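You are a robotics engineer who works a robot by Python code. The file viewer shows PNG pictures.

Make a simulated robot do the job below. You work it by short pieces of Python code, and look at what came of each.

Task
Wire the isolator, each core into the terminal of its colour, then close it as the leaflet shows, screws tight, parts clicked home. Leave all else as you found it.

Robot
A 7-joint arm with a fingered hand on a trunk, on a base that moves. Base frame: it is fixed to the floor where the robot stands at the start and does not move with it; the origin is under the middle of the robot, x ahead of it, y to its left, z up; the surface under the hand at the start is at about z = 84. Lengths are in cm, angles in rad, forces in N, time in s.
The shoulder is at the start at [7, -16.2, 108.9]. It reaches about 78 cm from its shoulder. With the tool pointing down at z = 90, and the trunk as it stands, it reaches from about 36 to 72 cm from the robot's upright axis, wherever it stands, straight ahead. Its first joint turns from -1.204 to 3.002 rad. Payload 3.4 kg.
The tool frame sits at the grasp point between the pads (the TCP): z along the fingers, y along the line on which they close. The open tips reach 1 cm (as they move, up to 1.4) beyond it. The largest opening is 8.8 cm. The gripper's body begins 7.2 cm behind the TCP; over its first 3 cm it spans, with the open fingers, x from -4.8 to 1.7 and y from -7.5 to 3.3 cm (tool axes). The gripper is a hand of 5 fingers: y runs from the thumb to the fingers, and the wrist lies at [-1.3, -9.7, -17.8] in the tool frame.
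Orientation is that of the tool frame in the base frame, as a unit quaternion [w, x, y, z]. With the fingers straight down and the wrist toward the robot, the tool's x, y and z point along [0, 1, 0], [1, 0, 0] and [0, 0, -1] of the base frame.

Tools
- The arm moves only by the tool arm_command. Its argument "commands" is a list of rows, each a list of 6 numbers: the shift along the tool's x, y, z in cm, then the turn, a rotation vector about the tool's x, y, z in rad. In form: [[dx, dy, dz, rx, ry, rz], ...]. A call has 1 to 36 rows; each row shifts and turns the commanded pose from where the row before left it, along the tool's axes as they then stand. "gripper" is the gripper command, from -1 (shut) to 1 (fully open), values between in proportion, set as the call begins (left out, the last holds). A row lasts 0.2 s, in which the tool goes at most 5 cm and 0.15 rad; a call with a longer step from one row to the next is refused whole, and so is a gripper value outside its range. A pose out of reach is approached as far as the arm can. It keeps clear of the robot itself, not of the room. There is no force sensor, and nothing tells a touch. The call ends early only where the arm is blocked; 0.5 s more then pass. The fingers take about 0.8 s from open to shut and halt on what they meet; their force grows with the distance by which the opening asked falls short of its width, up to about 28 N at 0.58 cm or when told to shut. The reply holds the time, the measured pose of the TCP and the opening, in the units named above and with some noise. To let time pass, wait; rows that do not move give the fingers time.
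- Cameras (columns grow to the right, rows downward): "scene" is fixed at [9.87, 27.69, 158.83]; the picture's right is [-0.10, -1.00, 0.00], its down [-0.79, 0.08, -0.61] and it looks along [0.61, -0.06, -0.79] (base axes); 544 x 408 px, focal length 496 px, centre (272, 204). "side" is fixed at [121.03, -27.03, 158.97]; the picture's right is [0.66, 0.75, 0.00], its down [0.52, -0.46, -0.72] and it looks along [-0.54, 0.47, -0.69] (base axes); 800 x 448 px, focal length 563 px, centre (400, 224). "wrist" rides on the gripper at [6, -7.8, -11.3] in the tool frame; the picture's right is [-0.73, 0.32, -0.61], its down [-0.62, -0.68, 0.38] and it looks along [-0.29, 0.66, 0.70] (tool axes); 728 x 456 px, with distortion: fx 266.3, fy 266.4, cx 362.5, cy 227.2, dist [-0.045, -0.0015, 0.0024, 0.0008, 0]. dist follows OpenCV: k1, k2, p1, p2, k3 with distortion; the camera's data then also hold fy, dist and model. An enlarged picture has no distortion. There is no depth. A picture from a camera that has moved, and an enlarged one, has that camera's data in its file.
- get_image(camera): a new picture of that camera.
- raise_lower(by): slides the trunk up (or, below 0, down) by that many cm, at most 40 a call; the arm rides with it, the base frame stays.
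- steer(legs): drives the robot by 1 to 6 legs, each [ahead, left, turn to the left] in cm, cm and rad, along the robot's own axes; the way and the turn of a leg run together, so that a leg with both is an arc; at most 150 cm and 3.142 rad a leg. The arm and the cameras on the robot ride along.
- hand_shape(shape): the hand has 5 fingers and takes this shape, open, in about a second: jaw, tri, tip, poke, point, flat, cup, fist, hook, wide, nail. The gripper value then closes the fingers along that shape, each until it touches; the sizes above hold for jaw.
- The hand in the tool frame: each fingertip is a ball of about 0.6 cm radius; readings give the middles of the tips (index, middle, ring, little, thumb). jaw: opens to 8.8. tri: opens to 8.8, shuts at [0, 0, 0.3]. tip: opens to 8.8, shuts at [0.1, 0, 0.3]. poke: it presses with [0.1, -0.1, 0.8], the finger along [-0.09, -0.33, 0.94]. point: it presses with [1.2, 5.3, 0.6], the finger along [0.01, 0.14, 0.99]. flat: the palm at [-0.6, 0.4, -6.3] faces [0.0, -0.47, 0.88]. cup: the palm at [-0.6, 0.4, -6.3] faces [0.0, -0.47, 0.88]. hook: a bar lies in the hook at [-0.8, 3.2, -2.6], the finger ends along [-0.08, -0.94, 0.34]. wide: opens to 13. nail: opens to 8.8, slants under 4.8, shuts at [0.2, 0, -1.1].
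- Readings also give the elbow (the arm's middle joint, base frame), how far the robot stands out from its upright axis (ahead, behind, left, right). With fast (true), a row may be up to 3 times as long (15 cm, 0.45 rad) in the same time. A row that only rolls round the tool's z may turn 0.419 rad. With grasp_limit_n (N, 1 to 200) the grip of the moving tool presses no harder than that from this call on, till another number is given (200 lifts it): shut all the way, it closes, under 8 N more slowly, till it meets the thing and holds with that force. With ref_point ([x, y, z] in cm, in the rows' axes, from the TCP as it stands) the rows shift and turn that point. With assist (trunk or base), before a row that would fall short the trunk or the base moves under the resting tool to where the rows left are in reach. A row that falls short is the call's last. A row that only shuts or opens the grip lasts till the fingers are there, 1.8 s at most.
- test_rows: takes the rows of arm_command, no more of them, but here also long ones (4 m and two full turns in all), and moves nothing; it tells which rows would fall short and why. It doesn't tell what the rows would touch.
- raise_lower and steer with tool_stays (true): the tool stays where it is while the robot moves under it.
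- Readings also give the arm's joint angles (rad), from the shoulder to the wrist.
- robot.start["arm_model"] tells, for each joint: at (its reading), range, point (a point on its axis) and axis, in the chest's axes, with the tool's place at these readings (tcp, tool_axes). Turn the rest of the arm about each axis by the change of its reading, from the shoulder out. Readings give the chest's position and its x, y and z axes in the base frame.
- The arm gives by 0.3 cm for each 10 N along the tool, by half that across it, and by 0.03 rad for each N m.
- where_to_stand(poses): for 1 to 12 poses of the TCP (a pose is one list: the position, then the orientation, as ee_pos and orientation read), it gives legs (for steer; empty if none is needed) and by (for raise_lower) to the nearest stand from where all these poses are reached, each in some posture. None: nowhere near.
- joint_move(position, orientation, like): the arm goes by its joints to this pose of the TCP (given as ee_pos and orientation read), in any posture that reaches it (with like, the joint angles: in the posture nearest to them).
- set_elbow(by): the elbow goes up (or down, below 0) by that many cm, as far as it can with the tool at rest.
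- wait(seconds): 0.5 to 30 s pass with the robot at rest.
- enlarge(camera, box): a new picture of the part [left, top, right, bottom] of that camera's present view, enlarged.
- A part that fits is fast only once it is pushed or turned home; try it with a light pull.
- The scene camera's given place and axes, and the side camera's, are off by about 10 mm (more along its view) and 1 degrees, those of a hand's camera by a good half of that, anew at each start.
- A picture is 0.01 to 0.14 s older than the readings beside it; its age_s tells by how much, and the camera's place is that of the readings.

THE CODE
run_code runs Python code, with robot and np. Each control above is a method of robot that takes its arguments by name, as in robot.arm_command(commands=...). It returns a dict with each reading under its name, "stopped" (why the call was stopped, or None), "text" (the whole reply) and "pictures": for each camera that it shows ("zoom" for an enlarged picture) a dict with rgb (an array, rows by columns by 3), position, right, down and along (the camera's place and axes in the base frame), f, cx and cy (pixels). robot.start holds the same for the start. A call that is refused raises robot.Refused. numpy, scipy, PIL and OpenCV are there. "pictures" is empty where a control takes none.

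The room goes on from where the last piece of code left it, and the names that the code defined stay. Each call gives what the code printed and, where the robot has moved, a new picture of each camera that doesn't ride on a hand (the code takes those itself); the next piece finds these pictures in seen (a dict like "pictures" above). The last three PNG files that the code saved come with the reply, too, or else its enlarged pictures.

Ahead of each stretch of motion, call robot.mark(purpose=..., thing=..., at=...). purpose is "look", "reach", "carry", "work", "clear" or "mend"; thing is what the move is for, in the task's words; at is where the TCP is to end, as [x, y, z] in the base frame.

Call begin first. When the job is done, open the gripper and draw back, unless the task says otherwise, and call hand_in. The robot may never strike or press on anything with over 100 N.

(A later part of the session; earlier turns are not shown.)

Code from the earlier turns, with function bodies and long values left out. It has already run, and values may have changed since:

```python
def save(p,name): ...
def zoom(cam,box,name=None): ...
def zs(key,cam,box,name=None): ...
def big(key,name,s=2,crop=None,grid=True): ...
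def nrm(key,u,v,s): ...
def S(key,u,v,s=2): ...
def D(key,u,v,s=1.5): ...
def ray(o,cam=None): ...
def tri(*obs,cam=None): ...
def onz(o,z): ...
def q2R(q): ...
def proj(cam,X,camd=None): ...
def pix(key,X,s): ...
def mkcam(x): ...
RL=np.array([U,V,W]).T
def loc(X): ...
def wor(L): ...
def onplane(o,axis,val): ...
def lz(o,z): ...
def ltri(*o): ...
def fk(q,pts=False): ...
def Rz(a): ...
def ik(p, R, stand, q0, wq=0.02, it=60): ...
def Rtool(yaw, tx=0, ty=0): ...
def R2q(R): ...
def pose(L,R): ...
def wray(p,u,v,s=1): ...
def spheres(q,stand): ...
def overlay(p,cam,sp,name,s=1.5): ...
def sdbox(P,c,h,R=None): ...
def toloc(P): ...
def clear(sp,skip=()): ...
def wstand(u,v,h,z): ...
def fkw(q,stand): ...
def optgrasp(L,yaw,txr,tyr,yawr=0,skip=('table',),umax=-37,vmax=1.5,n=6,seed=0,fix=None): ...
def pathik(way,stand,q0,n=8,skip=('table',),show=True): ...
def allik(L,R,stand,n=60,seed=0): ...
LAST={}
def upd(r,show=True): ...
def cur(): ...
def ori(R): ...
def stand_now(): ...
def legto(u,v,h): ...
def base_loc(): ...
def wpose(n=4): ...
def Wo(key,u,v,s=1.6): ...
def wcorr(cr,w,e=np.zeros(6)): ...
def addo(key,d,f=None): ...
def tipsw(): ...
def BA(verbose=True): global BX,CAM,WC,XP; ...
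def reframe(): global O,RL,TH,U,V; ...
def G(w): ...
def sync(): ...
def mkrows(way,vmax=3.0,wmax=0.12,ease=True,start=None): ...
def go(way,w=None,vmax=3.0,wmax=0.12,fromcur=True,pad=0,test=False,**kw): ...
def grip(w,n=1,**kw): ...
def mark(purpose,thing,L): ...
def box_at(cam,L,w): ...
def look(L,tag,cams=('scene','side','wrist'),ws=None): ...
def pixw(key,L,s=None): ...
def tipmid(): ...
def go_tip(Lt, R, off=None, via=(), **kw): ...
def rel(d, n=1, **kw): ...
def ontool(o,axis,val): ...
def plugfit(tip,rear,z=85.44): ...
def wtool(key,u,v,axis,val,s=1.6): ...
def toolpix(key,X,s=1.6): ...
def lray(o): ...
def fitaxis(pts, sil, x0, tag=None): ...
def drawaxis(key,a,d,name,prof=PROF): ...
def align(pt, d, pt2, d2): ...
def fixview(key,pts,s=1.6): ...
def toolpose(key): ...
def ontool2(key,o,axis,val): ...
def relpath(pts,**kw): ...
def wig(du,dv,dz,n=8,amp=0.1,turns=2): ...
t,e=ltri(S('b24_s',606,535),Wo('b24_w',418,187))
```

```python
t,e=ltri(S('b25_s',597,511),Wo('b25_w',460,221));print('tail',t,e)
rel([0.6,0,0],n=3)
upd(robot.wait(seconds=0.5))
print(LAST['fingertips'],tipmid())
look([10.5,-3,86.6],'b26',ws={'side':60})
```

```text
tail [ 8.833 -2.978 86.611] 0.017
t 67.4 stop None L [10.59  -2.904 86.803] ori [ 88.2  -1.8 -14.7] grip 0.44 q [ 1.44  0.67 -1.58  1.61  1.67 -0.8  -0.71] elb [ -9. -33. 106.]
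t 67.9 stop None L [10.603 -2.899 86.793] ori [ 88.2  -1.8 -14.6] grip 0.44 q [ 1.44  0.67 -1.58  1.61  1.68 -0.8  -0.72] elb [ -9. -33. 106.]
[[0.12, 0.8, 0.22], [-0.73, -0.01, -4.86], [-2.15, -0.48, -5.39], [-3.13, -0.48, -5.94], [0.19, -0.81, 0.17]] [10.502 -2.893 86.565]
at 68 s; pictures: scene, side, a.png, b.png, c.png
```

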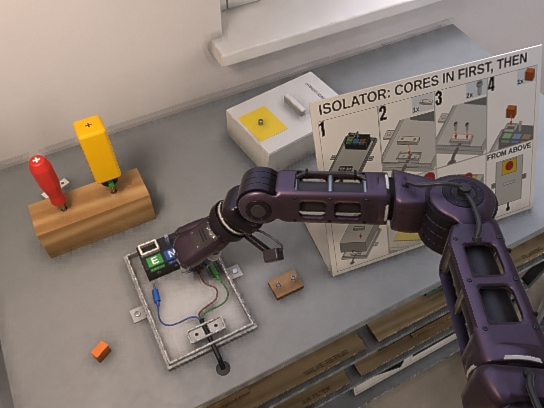

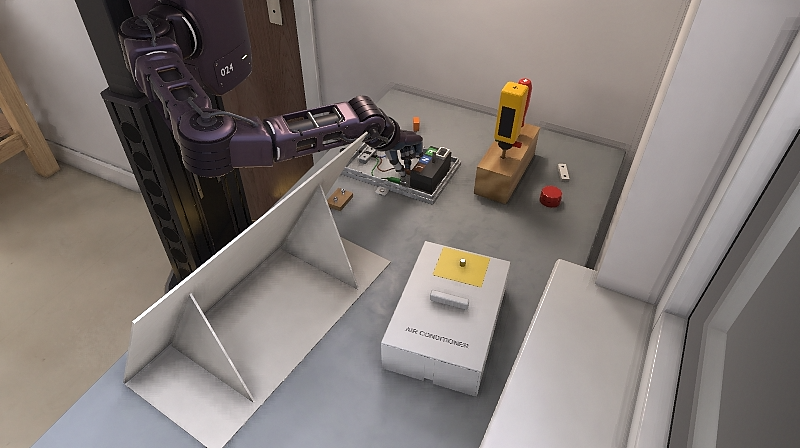

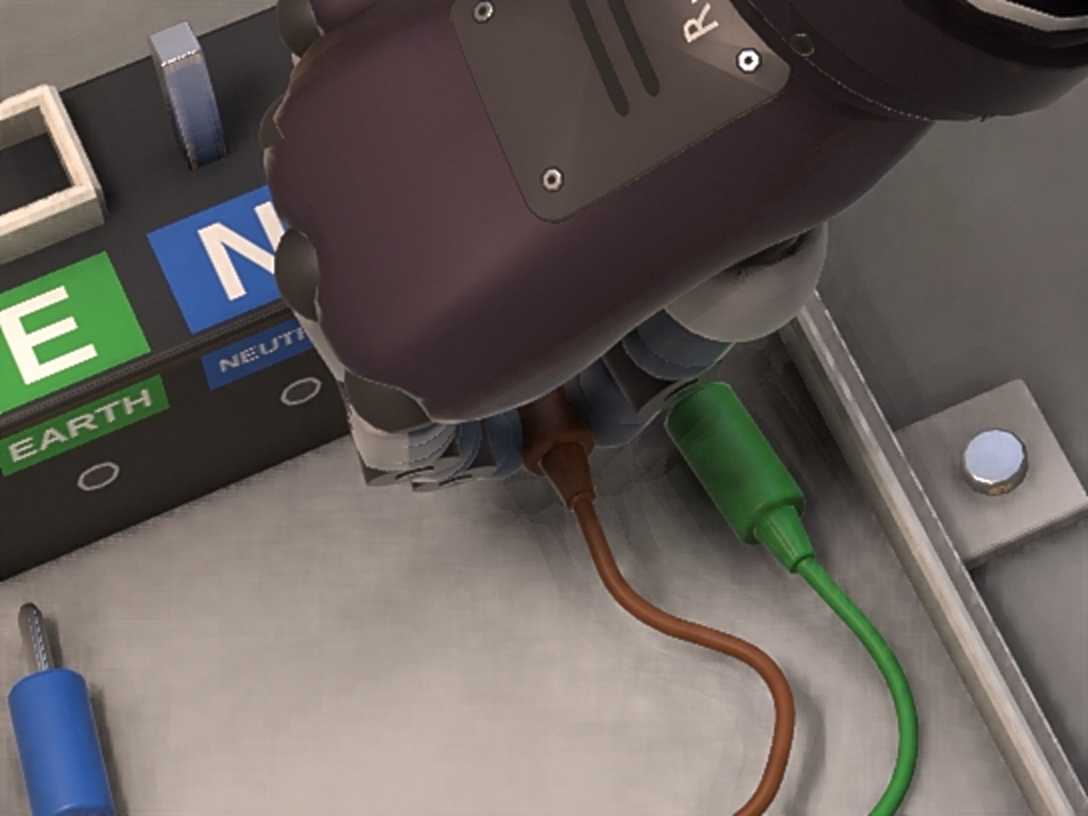

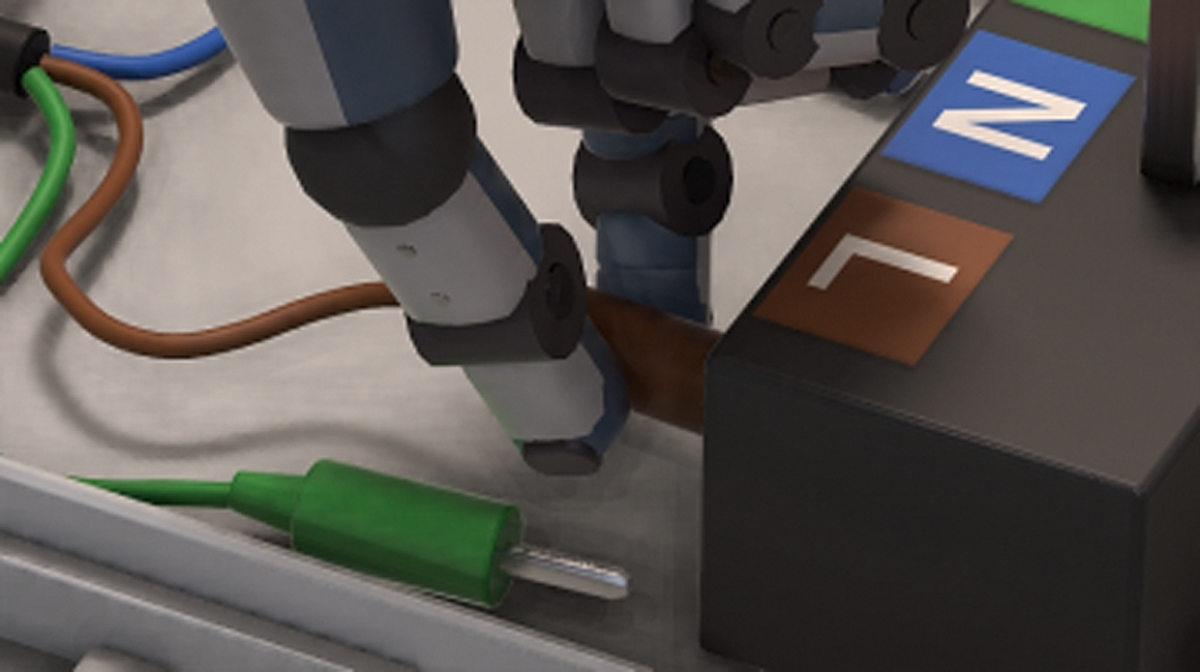

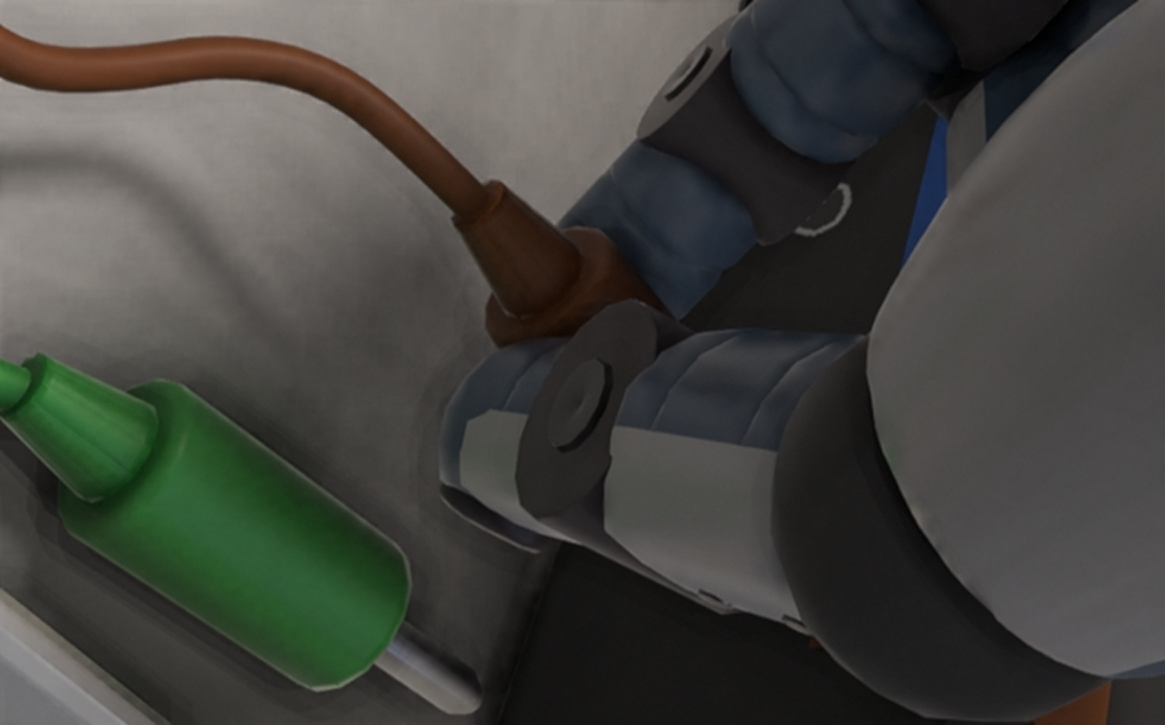

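```python
t,e=ltri(S('b26_s',583,500),Wo('b26_w',479,205));print('tail',t,e)
zs('x','scene',box_at('scene',[12.5,3,86.6],24));big('x','a.png')
zs('y','side',box_at('side',[10.5,-4.8,85.4],30));big('y','b.png',s=1.5)
```

```text
tail [ 8.968 -2.845 86.743] 0.019
at 68 s; pictures: a.png, b.png
```

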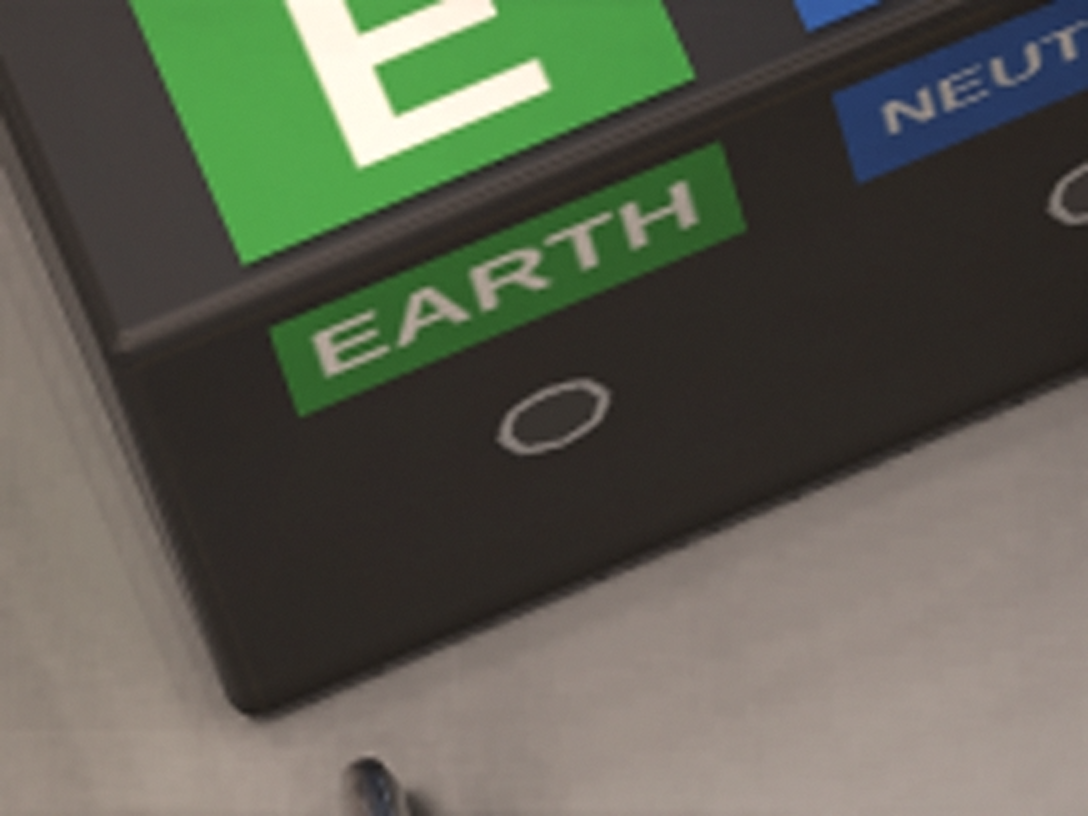

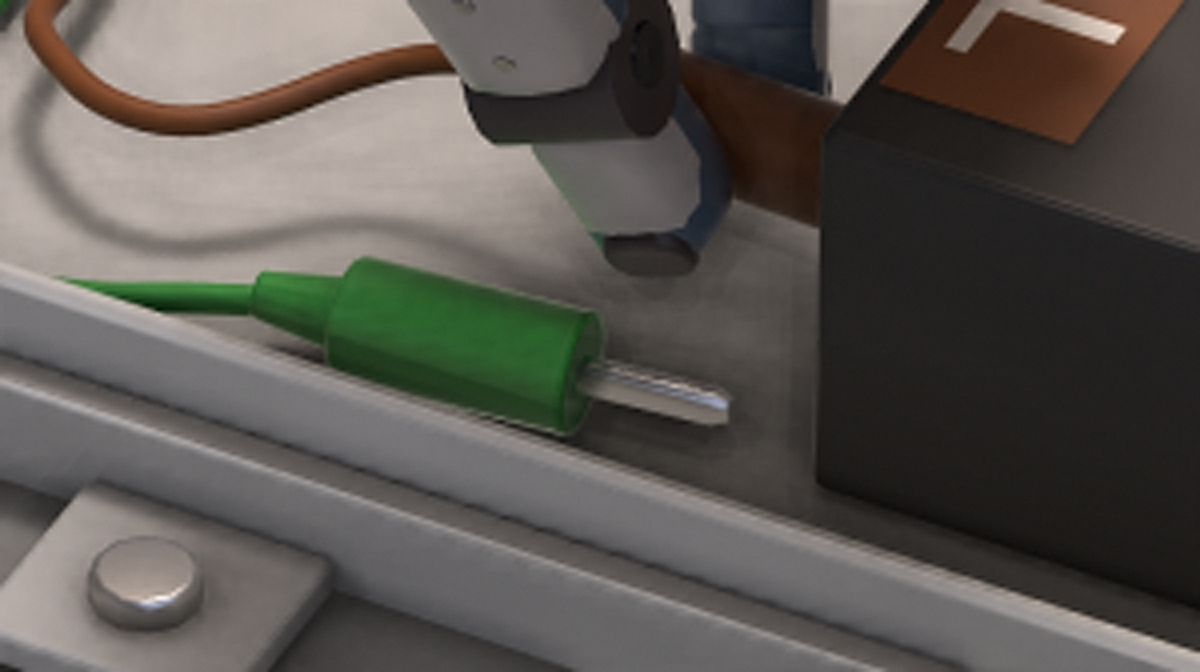

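```python
rel([0.7,-0.16,-0.1],n=4)
upd(robot.wait(seconds=0.5))
print(LAST['fingertips'],tipmid())
look([10.5,-3,86.6],'b27',ws={'side':60})
```

```text
t 69.2 stop None L [11.145 -3.001 86.813] ori [ 88.3  -1.8 -14.6] grip 0.44 q [ 1.44  0.66 -1.57  1.58  1.7  -0.81 -0.75] elb [ -9. -33. 106.]
t 69.7 stop None L [11.159 -3.018 86.823] ori [ 88.2  -1.8 -14.6] grip 0.44 q [ 1.44  0.67 -1.57  1.58  1.7  -0.81 -0.75] elb [ -9. -33. 106.]
[[0.15, 0.85, 0.33], [-0.73, -0.01, -4.86], [-2.15, -0.48, -5.39], [-3.13, -0.48, -5.94], [0.17, -0.81, 0.18]] [11.07  -2.986 86.536]
at 70 s; pictures: scene, side, a.png, b.png, c.png
```

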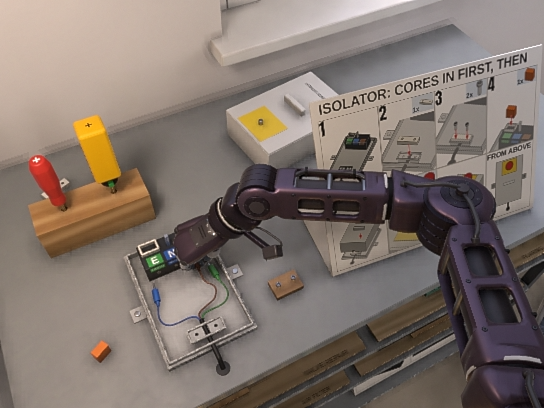

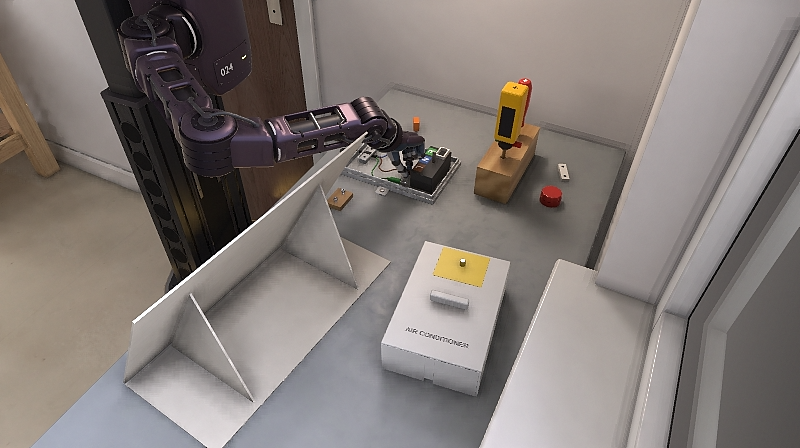

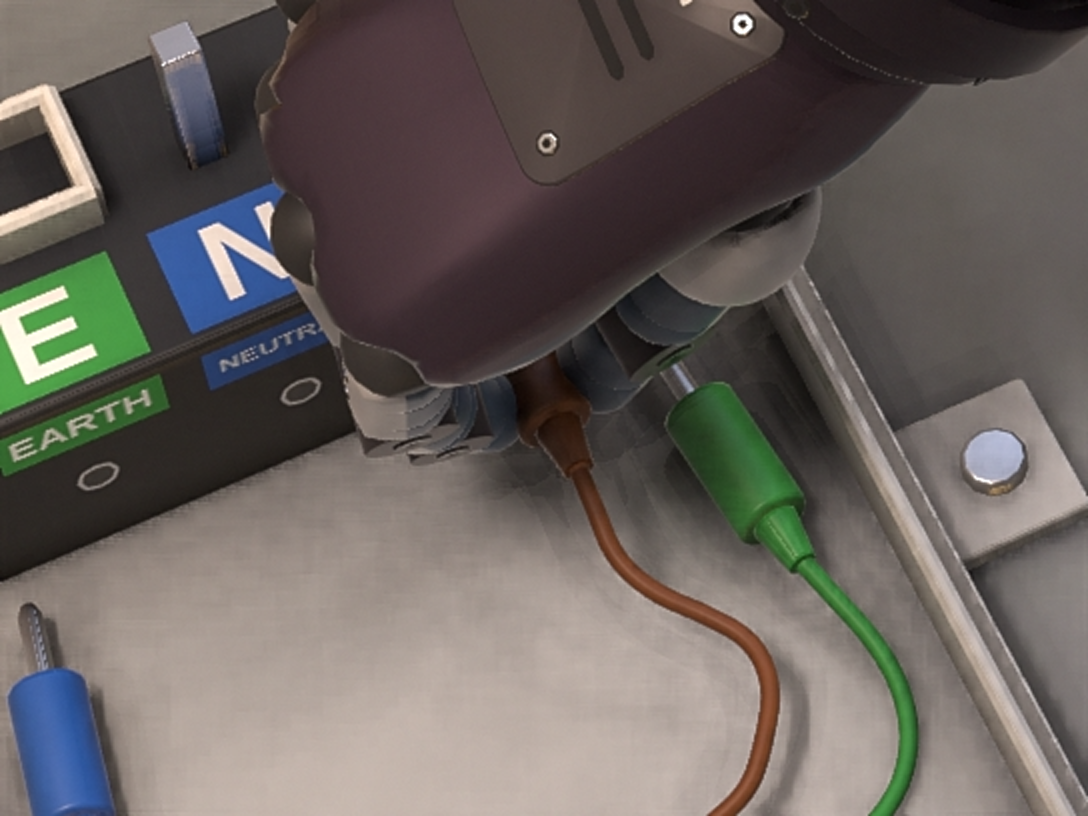

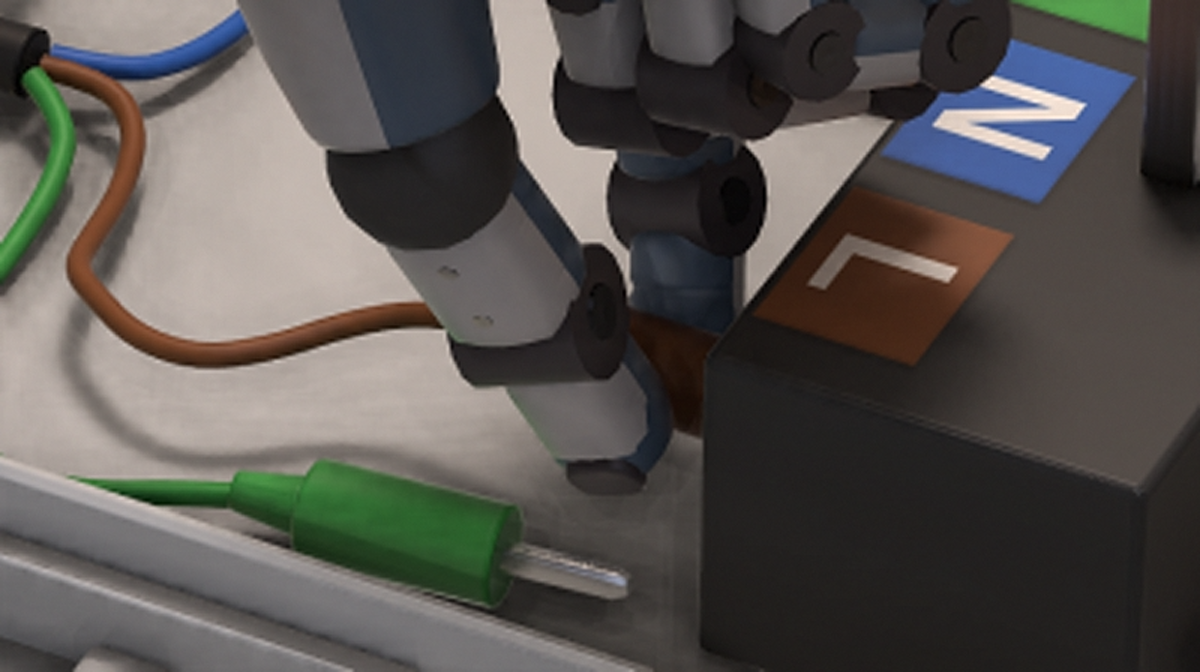

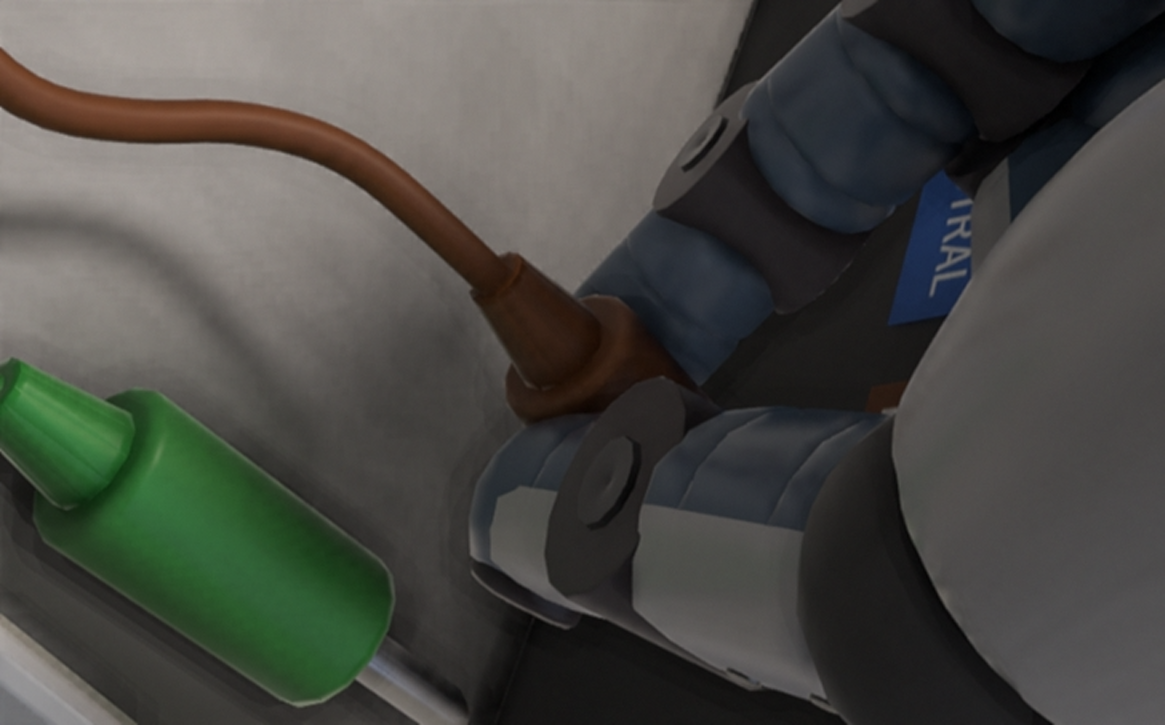

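```python
t,e=ltri(S('b27_s',580,468),Wo('b27_w',498,278));print('tail',t,e,'gap',12.5-2.97-t[0])
```

```text
tail [ 9.523 -3.021 86.573] 0.045 gap 0.007383745753765325
at 70 s; pictures: none, as the robot has not moved
```

```python
rel([-1.2,0,0],n=4)
print(LAST['fingertips'],tipmid())
look([10.5,-3,86.6],'b28',cams=('scene','wrist'))
```

```text
t 70.9 stop None L [10.637 -3.161 86.673] ori [ 87.9  -1.8 -14.9] grip 0.39 q [ 1.44  0.69 -1.57  1.63  1.66 -0.79 -0.7 ] elb [ -9. -34. 106.]
[[0.07, 0.88, 0.34], [-0.73, -0.01, -4.86], [-2.15, -0.48, -5.39], [-3.13, -0.48, -5.94], [-0.18, -0.78, 0.23]] [10.765 -3.107 86.413]
at 71 s; pictures: scene, side, a.png, b.png
```

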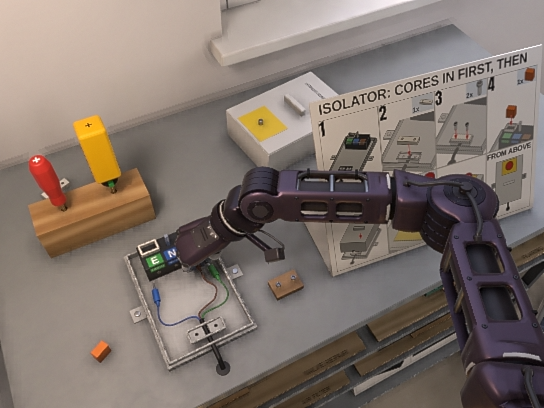

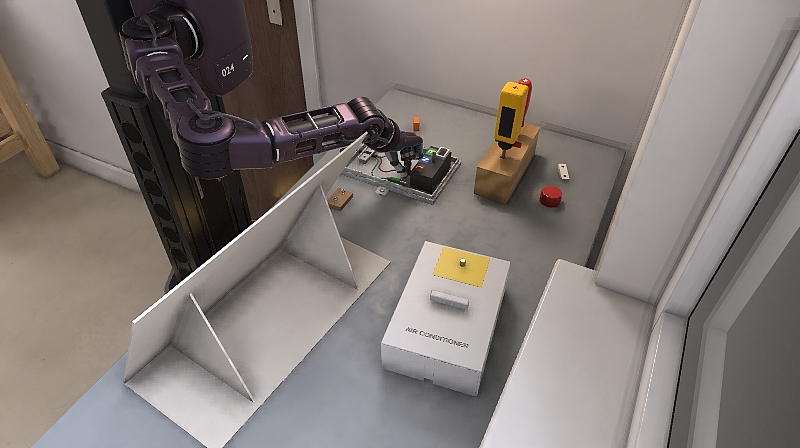

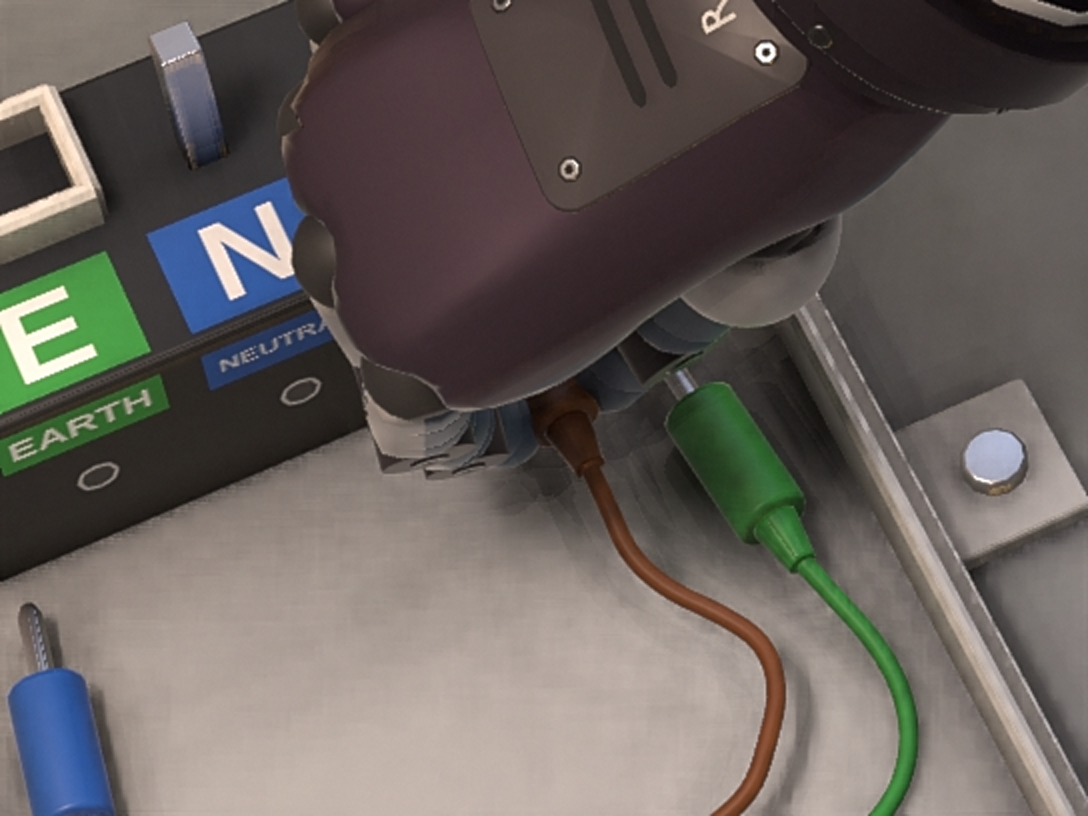

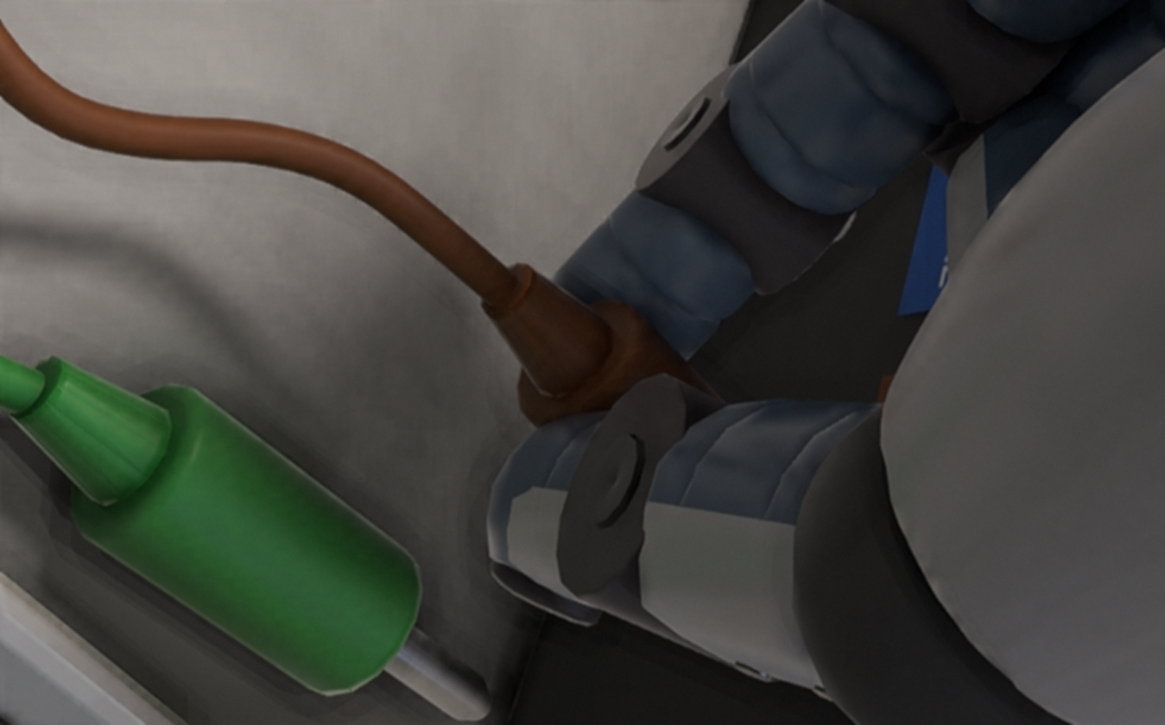

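```python
mark('clear','brown core',[10.4,-3,88.5])
rel([0.2,0.05,0],n=1,gripper=G(1.8),grasp_limit_n=5)
grip(1.8)
Rg=Rtool(81,-2,-18);dB=np.array([np.cos(np.radians(-9)),np.sin(np.radians(-9)),0]);sB=np.array([-dB[1],dB[0],0])
gB=np.array([7.44,5.17,85.44])+1.55*dB
offI=np.array(LAST['fingertips'][0]);print(offI)
mark('reach','blue core',gB+[0,-0.6,0.4])
go_tip(gB+0.97*sB+[0.1,0,1.75],Rg,off=offI,via=[([10.5,-1.5,88.6],cur()[1],1.0),([9.3,3,88.8],Rtool(84,-2,-18),2.0)],vmax=1.5,pad=1)
print(LAST['fingertips'],np.round([loc(t) for t in tipsw()],2)[[0,4]])
look([9.5,3,86.3],'n0',ws={'wrist':190})
```

```text
t 71.6 stop None L [10.624 -3.112 86.703] ori [ 88.1  -1.7 -14.8] grip 1.2 q [ 1.44  0.68 -1.57  1.62  1.66 -0.8  -0.7 ] elb [ -9. -34. 107.]
t 72.3 stop None L [10.628 -3.103 86.703] ori [ 88.1  -1.8 -14.8] grip 2.15 q [ 1.44  0.68 -1.57  1.62  1.66 -0.8  -0.7 ] elb [ -9. -33. 106.]
tips [[10.77, -1.59, 86.43], [10.64, -4.67, 86.43]] [-0.01, 1.51, 0.33] [0.0, -1.57, 0.23]
[-0.01  1.51  0.33]
t 74.9 stop None L [ 9.108  4.365 87.443] ori [ 80.9  -1.8 -17.9] grip 2.18 q [ 1.51  0.52 -1.65  1.74  1.26 -0.76 -0.12] elb [ -7. -29. 107.]
  tipmid [ 9.195  4.33  87.177] aim [ 9.223  5.886 87.19 ]
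[[-0.01, 1.51, 0.33], [-0.75, -0.32, -3.98], [-2.12, -0.58, -4.67], [-3.07, -0.71, -5.21], [0.0, -1.57, 0.23]] [[ 9.46  5.85 87.18]
 [ 8.93  2.81 87.18]]
at 75 s; pictures: scene, side, a.png, b.png, c.png
```

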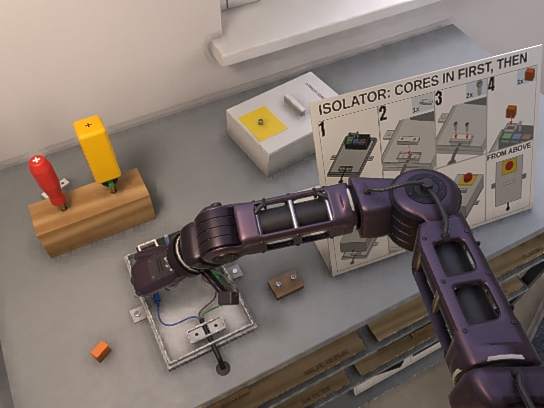

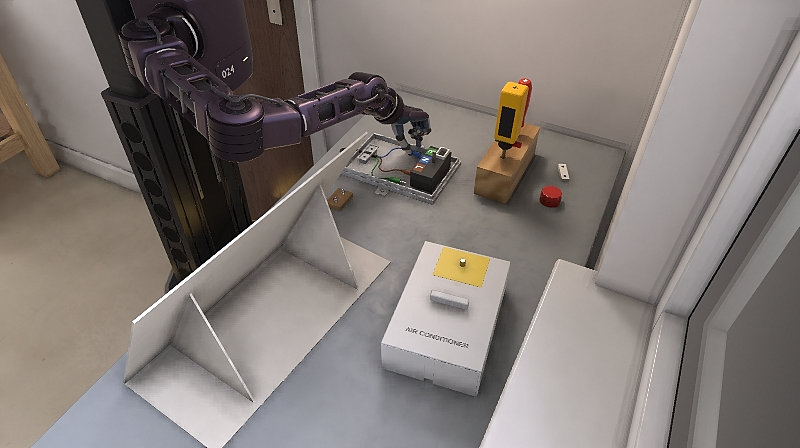

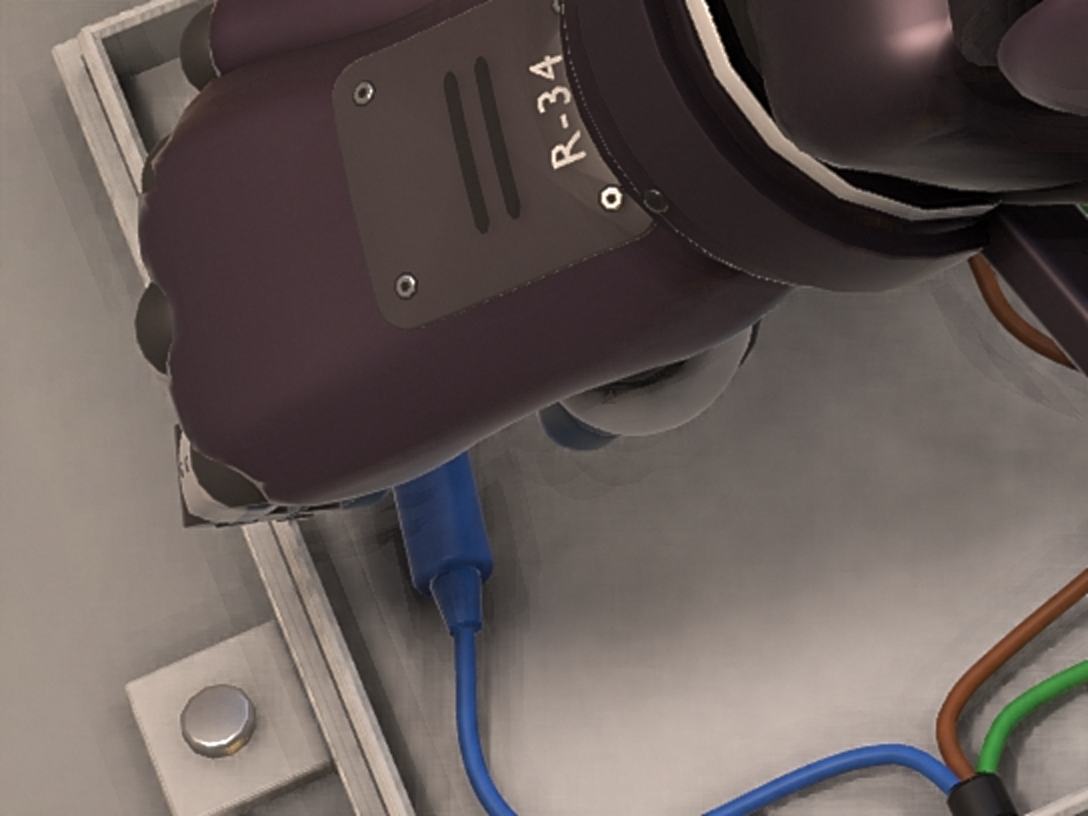

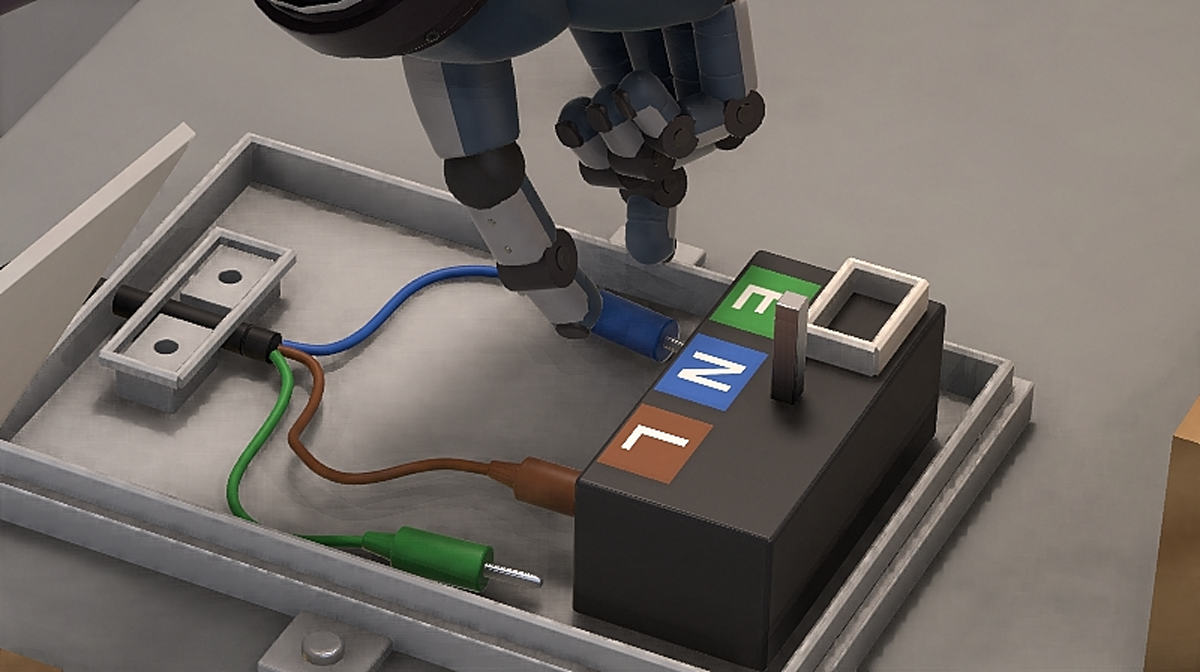

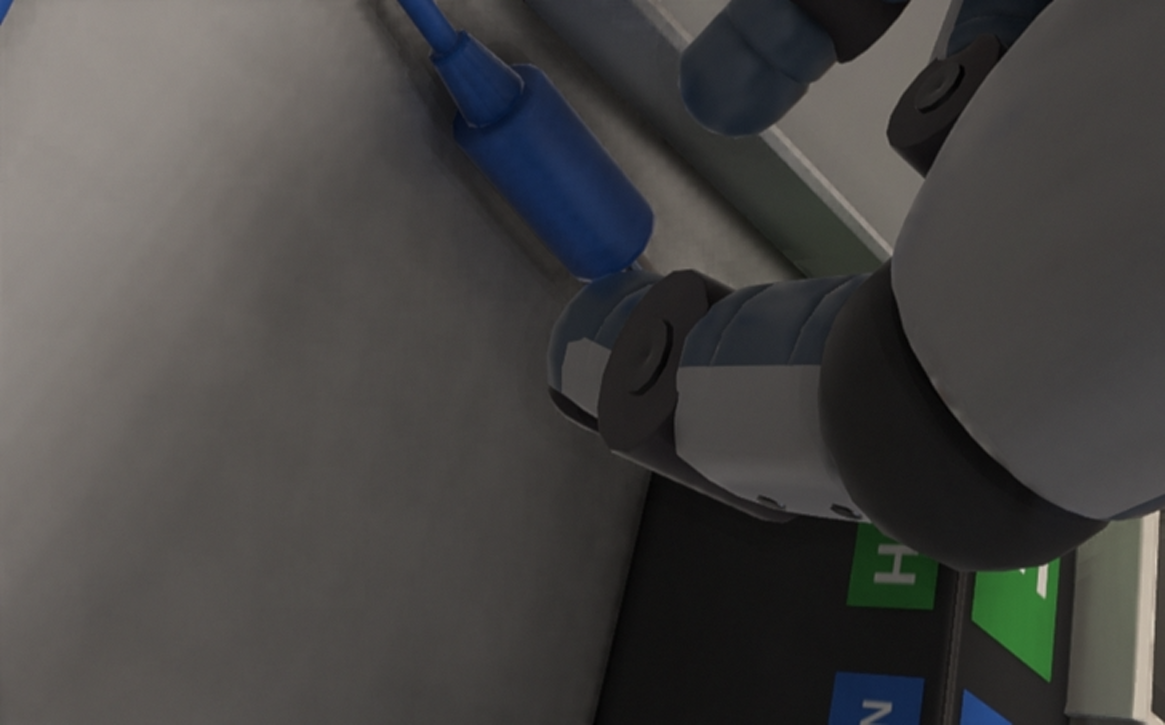

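```python
Xi,e=ltri(D('n0_d',651,239),Wo('n0_w',738,78));print('index',Xi,e,'tail',ltri(S('n0_s',465,630),Wo('n0_w',449,46)))
cur0=Xi
relpath(np.array([[9.25,5.88,86.7],[9.15,5.86,86.2],[9.1,5.5,86.17],[9.05,5.15,86.17],[9.05,5.28,85.85],[9.08,5.38,85.5],[9.08,5.38,85.42]])-cur0)
upd(robot.wait(seconds=0.5))
print(LAST['fingertips'],np.round([loc(t) for t in tipsw()],2)[[0,4]])
look([9.2,4,85.8],'n1',ws={'side':60})
```

```text
index [ 9.323  5.828 87.383] 0.015 tail (array([ 7.338,  5.197, 85.507]), np.float64(0.017))
t 76.7 stop None L [ 8.708  3.913 85.833] ori [ 80.9  -1.9 -18.2] grip 1.78 q [ 1.47  0.53 -1.66  1.74  1.21 -0.74 -0.11] elb [ -7. -29. 106.]
t 77.2 stop None L [ 8.682  3.956 85.813] ori [ 80.9  -1.8 -18.2] grip 1.42 q [ 1.47  0.53 -1.66  1.75  1.21 -0.74 -0.11] elb [ -7. -29. 106.]
[[-0.01, 1.46, 0.41], [-0.75, -0.32, -3.98], [-2.12, -0.58, -4.67], [-3.07, -0.71, -5.21], [-0.12, -1.61, 0.31]] [[ 9.05  5.39 85.47]
 [ 8.64  2.34 85.51]]
at 77 s; pictures: scene, side, a.png, b.png, c.png
```

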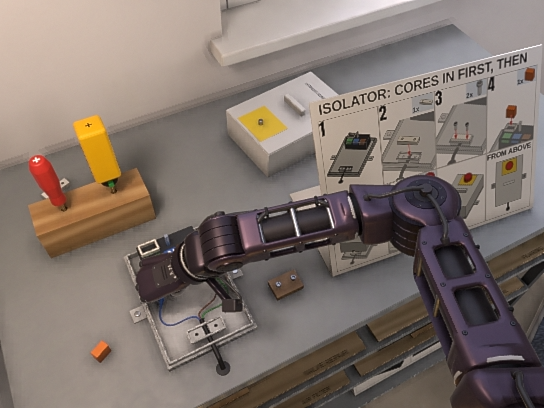

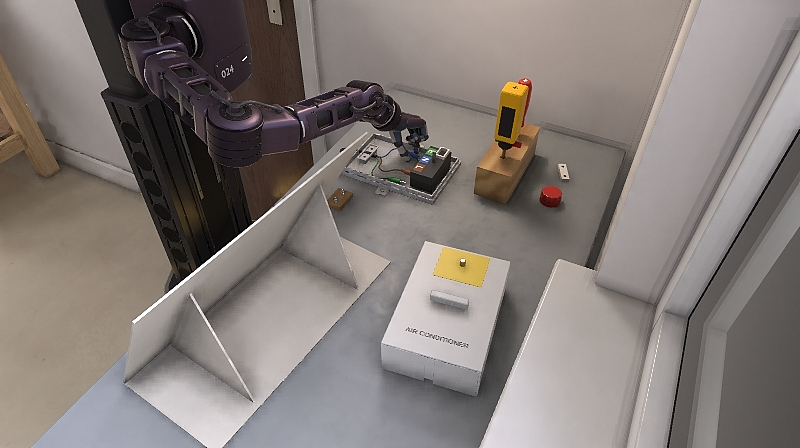

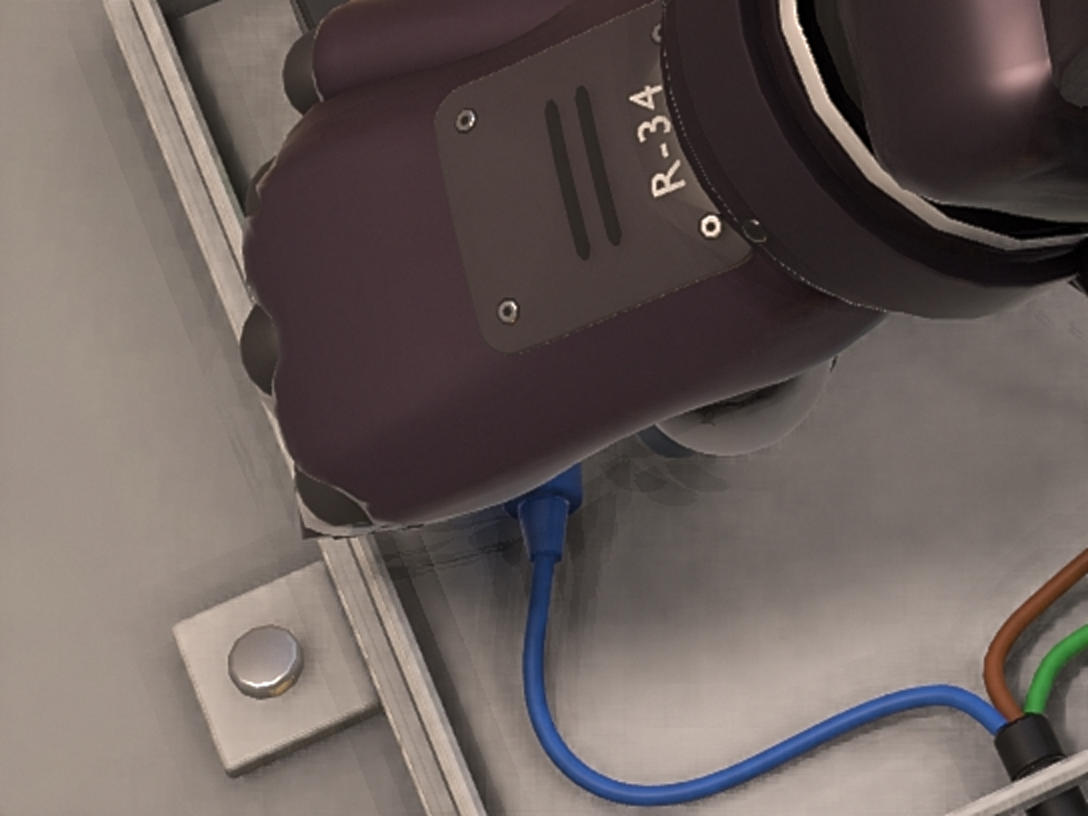

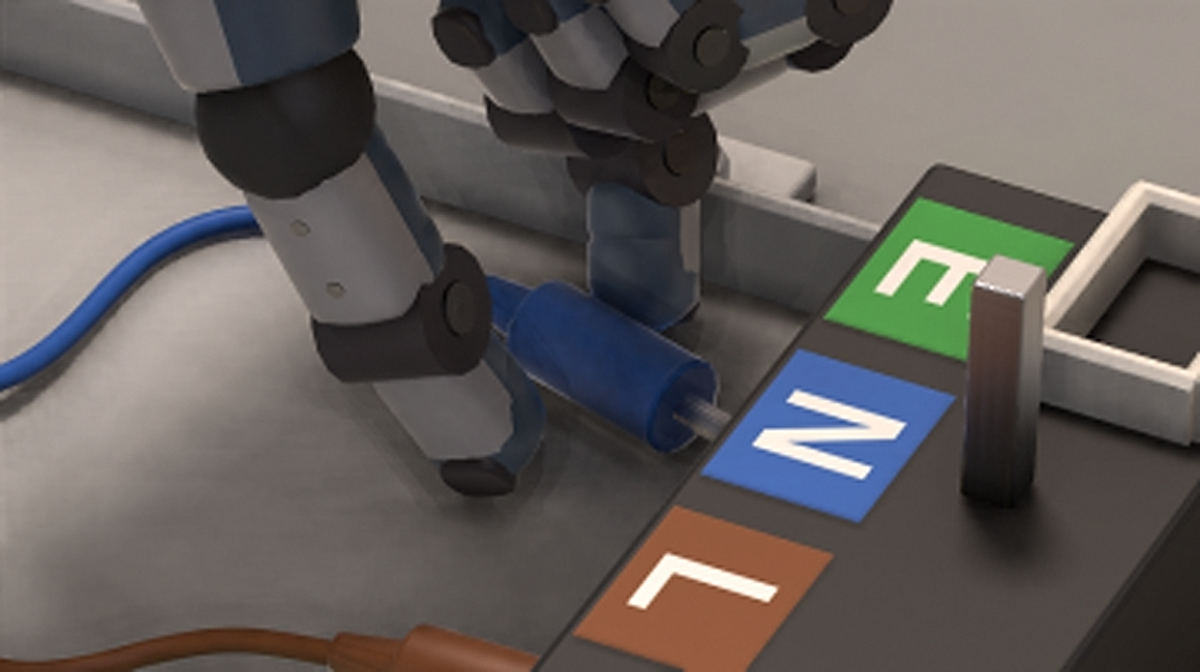

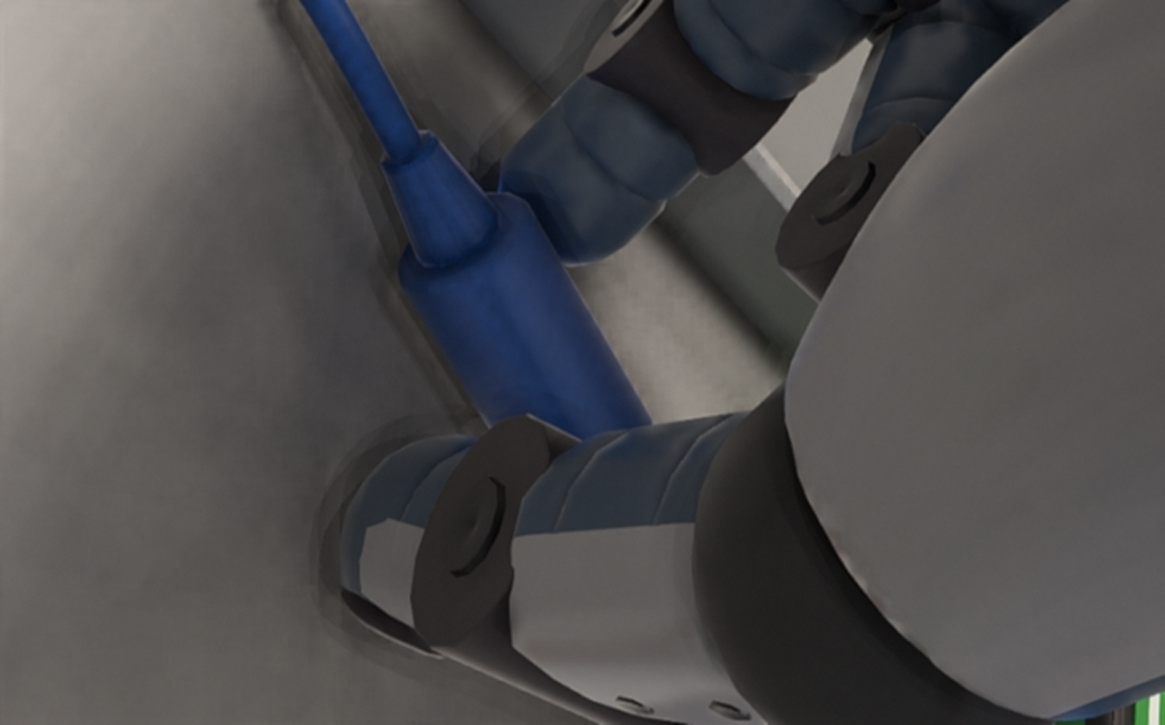

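```python
a,d=fitaxis([(0,S('n1_s',544,558)),(0,Wo('n1_w',410,147)),(0.87,Wo('n1_w',463,237)),(2.97,D('n1_d',683,404))],
 [(0.53,D('n1_d',*p)) for p in[(565,282),(700,360),(520,368),(660,449)]]+[(0.53,Wo('n1_w',*p)) for p in[(403,285),(485,420),(530,207),(648,420)]],[7.4,4.8,85.44,-0.3,0.0])
yb=90+np.degrees(np.arctan2(d[1],d[0]));print(yb,tipmid(),a+1.5*d)
g=a+1.5*d;sB=np.array([-d[1],d[0],0]);tm=tipmid()
aim=g-0.2*sB;aim[2]=tm[2]
go_tip(aim,Rtool(yb+2,-2,-18),vmax=0.4)
grip(0,n=3,grasp_limit_n=5)
look([9.2,4,85.8],'n2',cams=('side','wrist'),ws={'side':60})
```

```text
rear [ 7.318  4.765 85.334] tip [11.467  3.527 85.288] yaw,pitch [-16.6  -0.6] sd [1.3 1.4] res 0.099
73.38706275358273 [ 8.844  3.864 85.489] [ 8.755  4.336 85.318]
t 78.1 stop None L [ 8.667  4.211 85.733] ori [ 75.2  -2.3 -17.9] grip 1.67 q [ 1.47  0.52 -1.66  1.78  1.08 -0.78  0.09] elb [ -7. -29. 106.]
  tipmid [ 8.883  4.109 85.444] aim [ 8.698  4.144 85.489]
t 79.3 stop None L [ 8.468  4.357 85.813] ori [ 75.1  -2.3 -17.9] grip 0.36 q [ 1.46  0.52 -1.66  1.78  1.07 -0.78  0.1 ] elb [ -7. -29. 106.]
tips [[8.66, 4.99, 85.45], [8.43, 3.08, 85.52]] [0.1, 0.65, 0.38] [-0.2, -1.26, 0.32]
at 79 s; pictures: scene, side, a.png, b.png
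```

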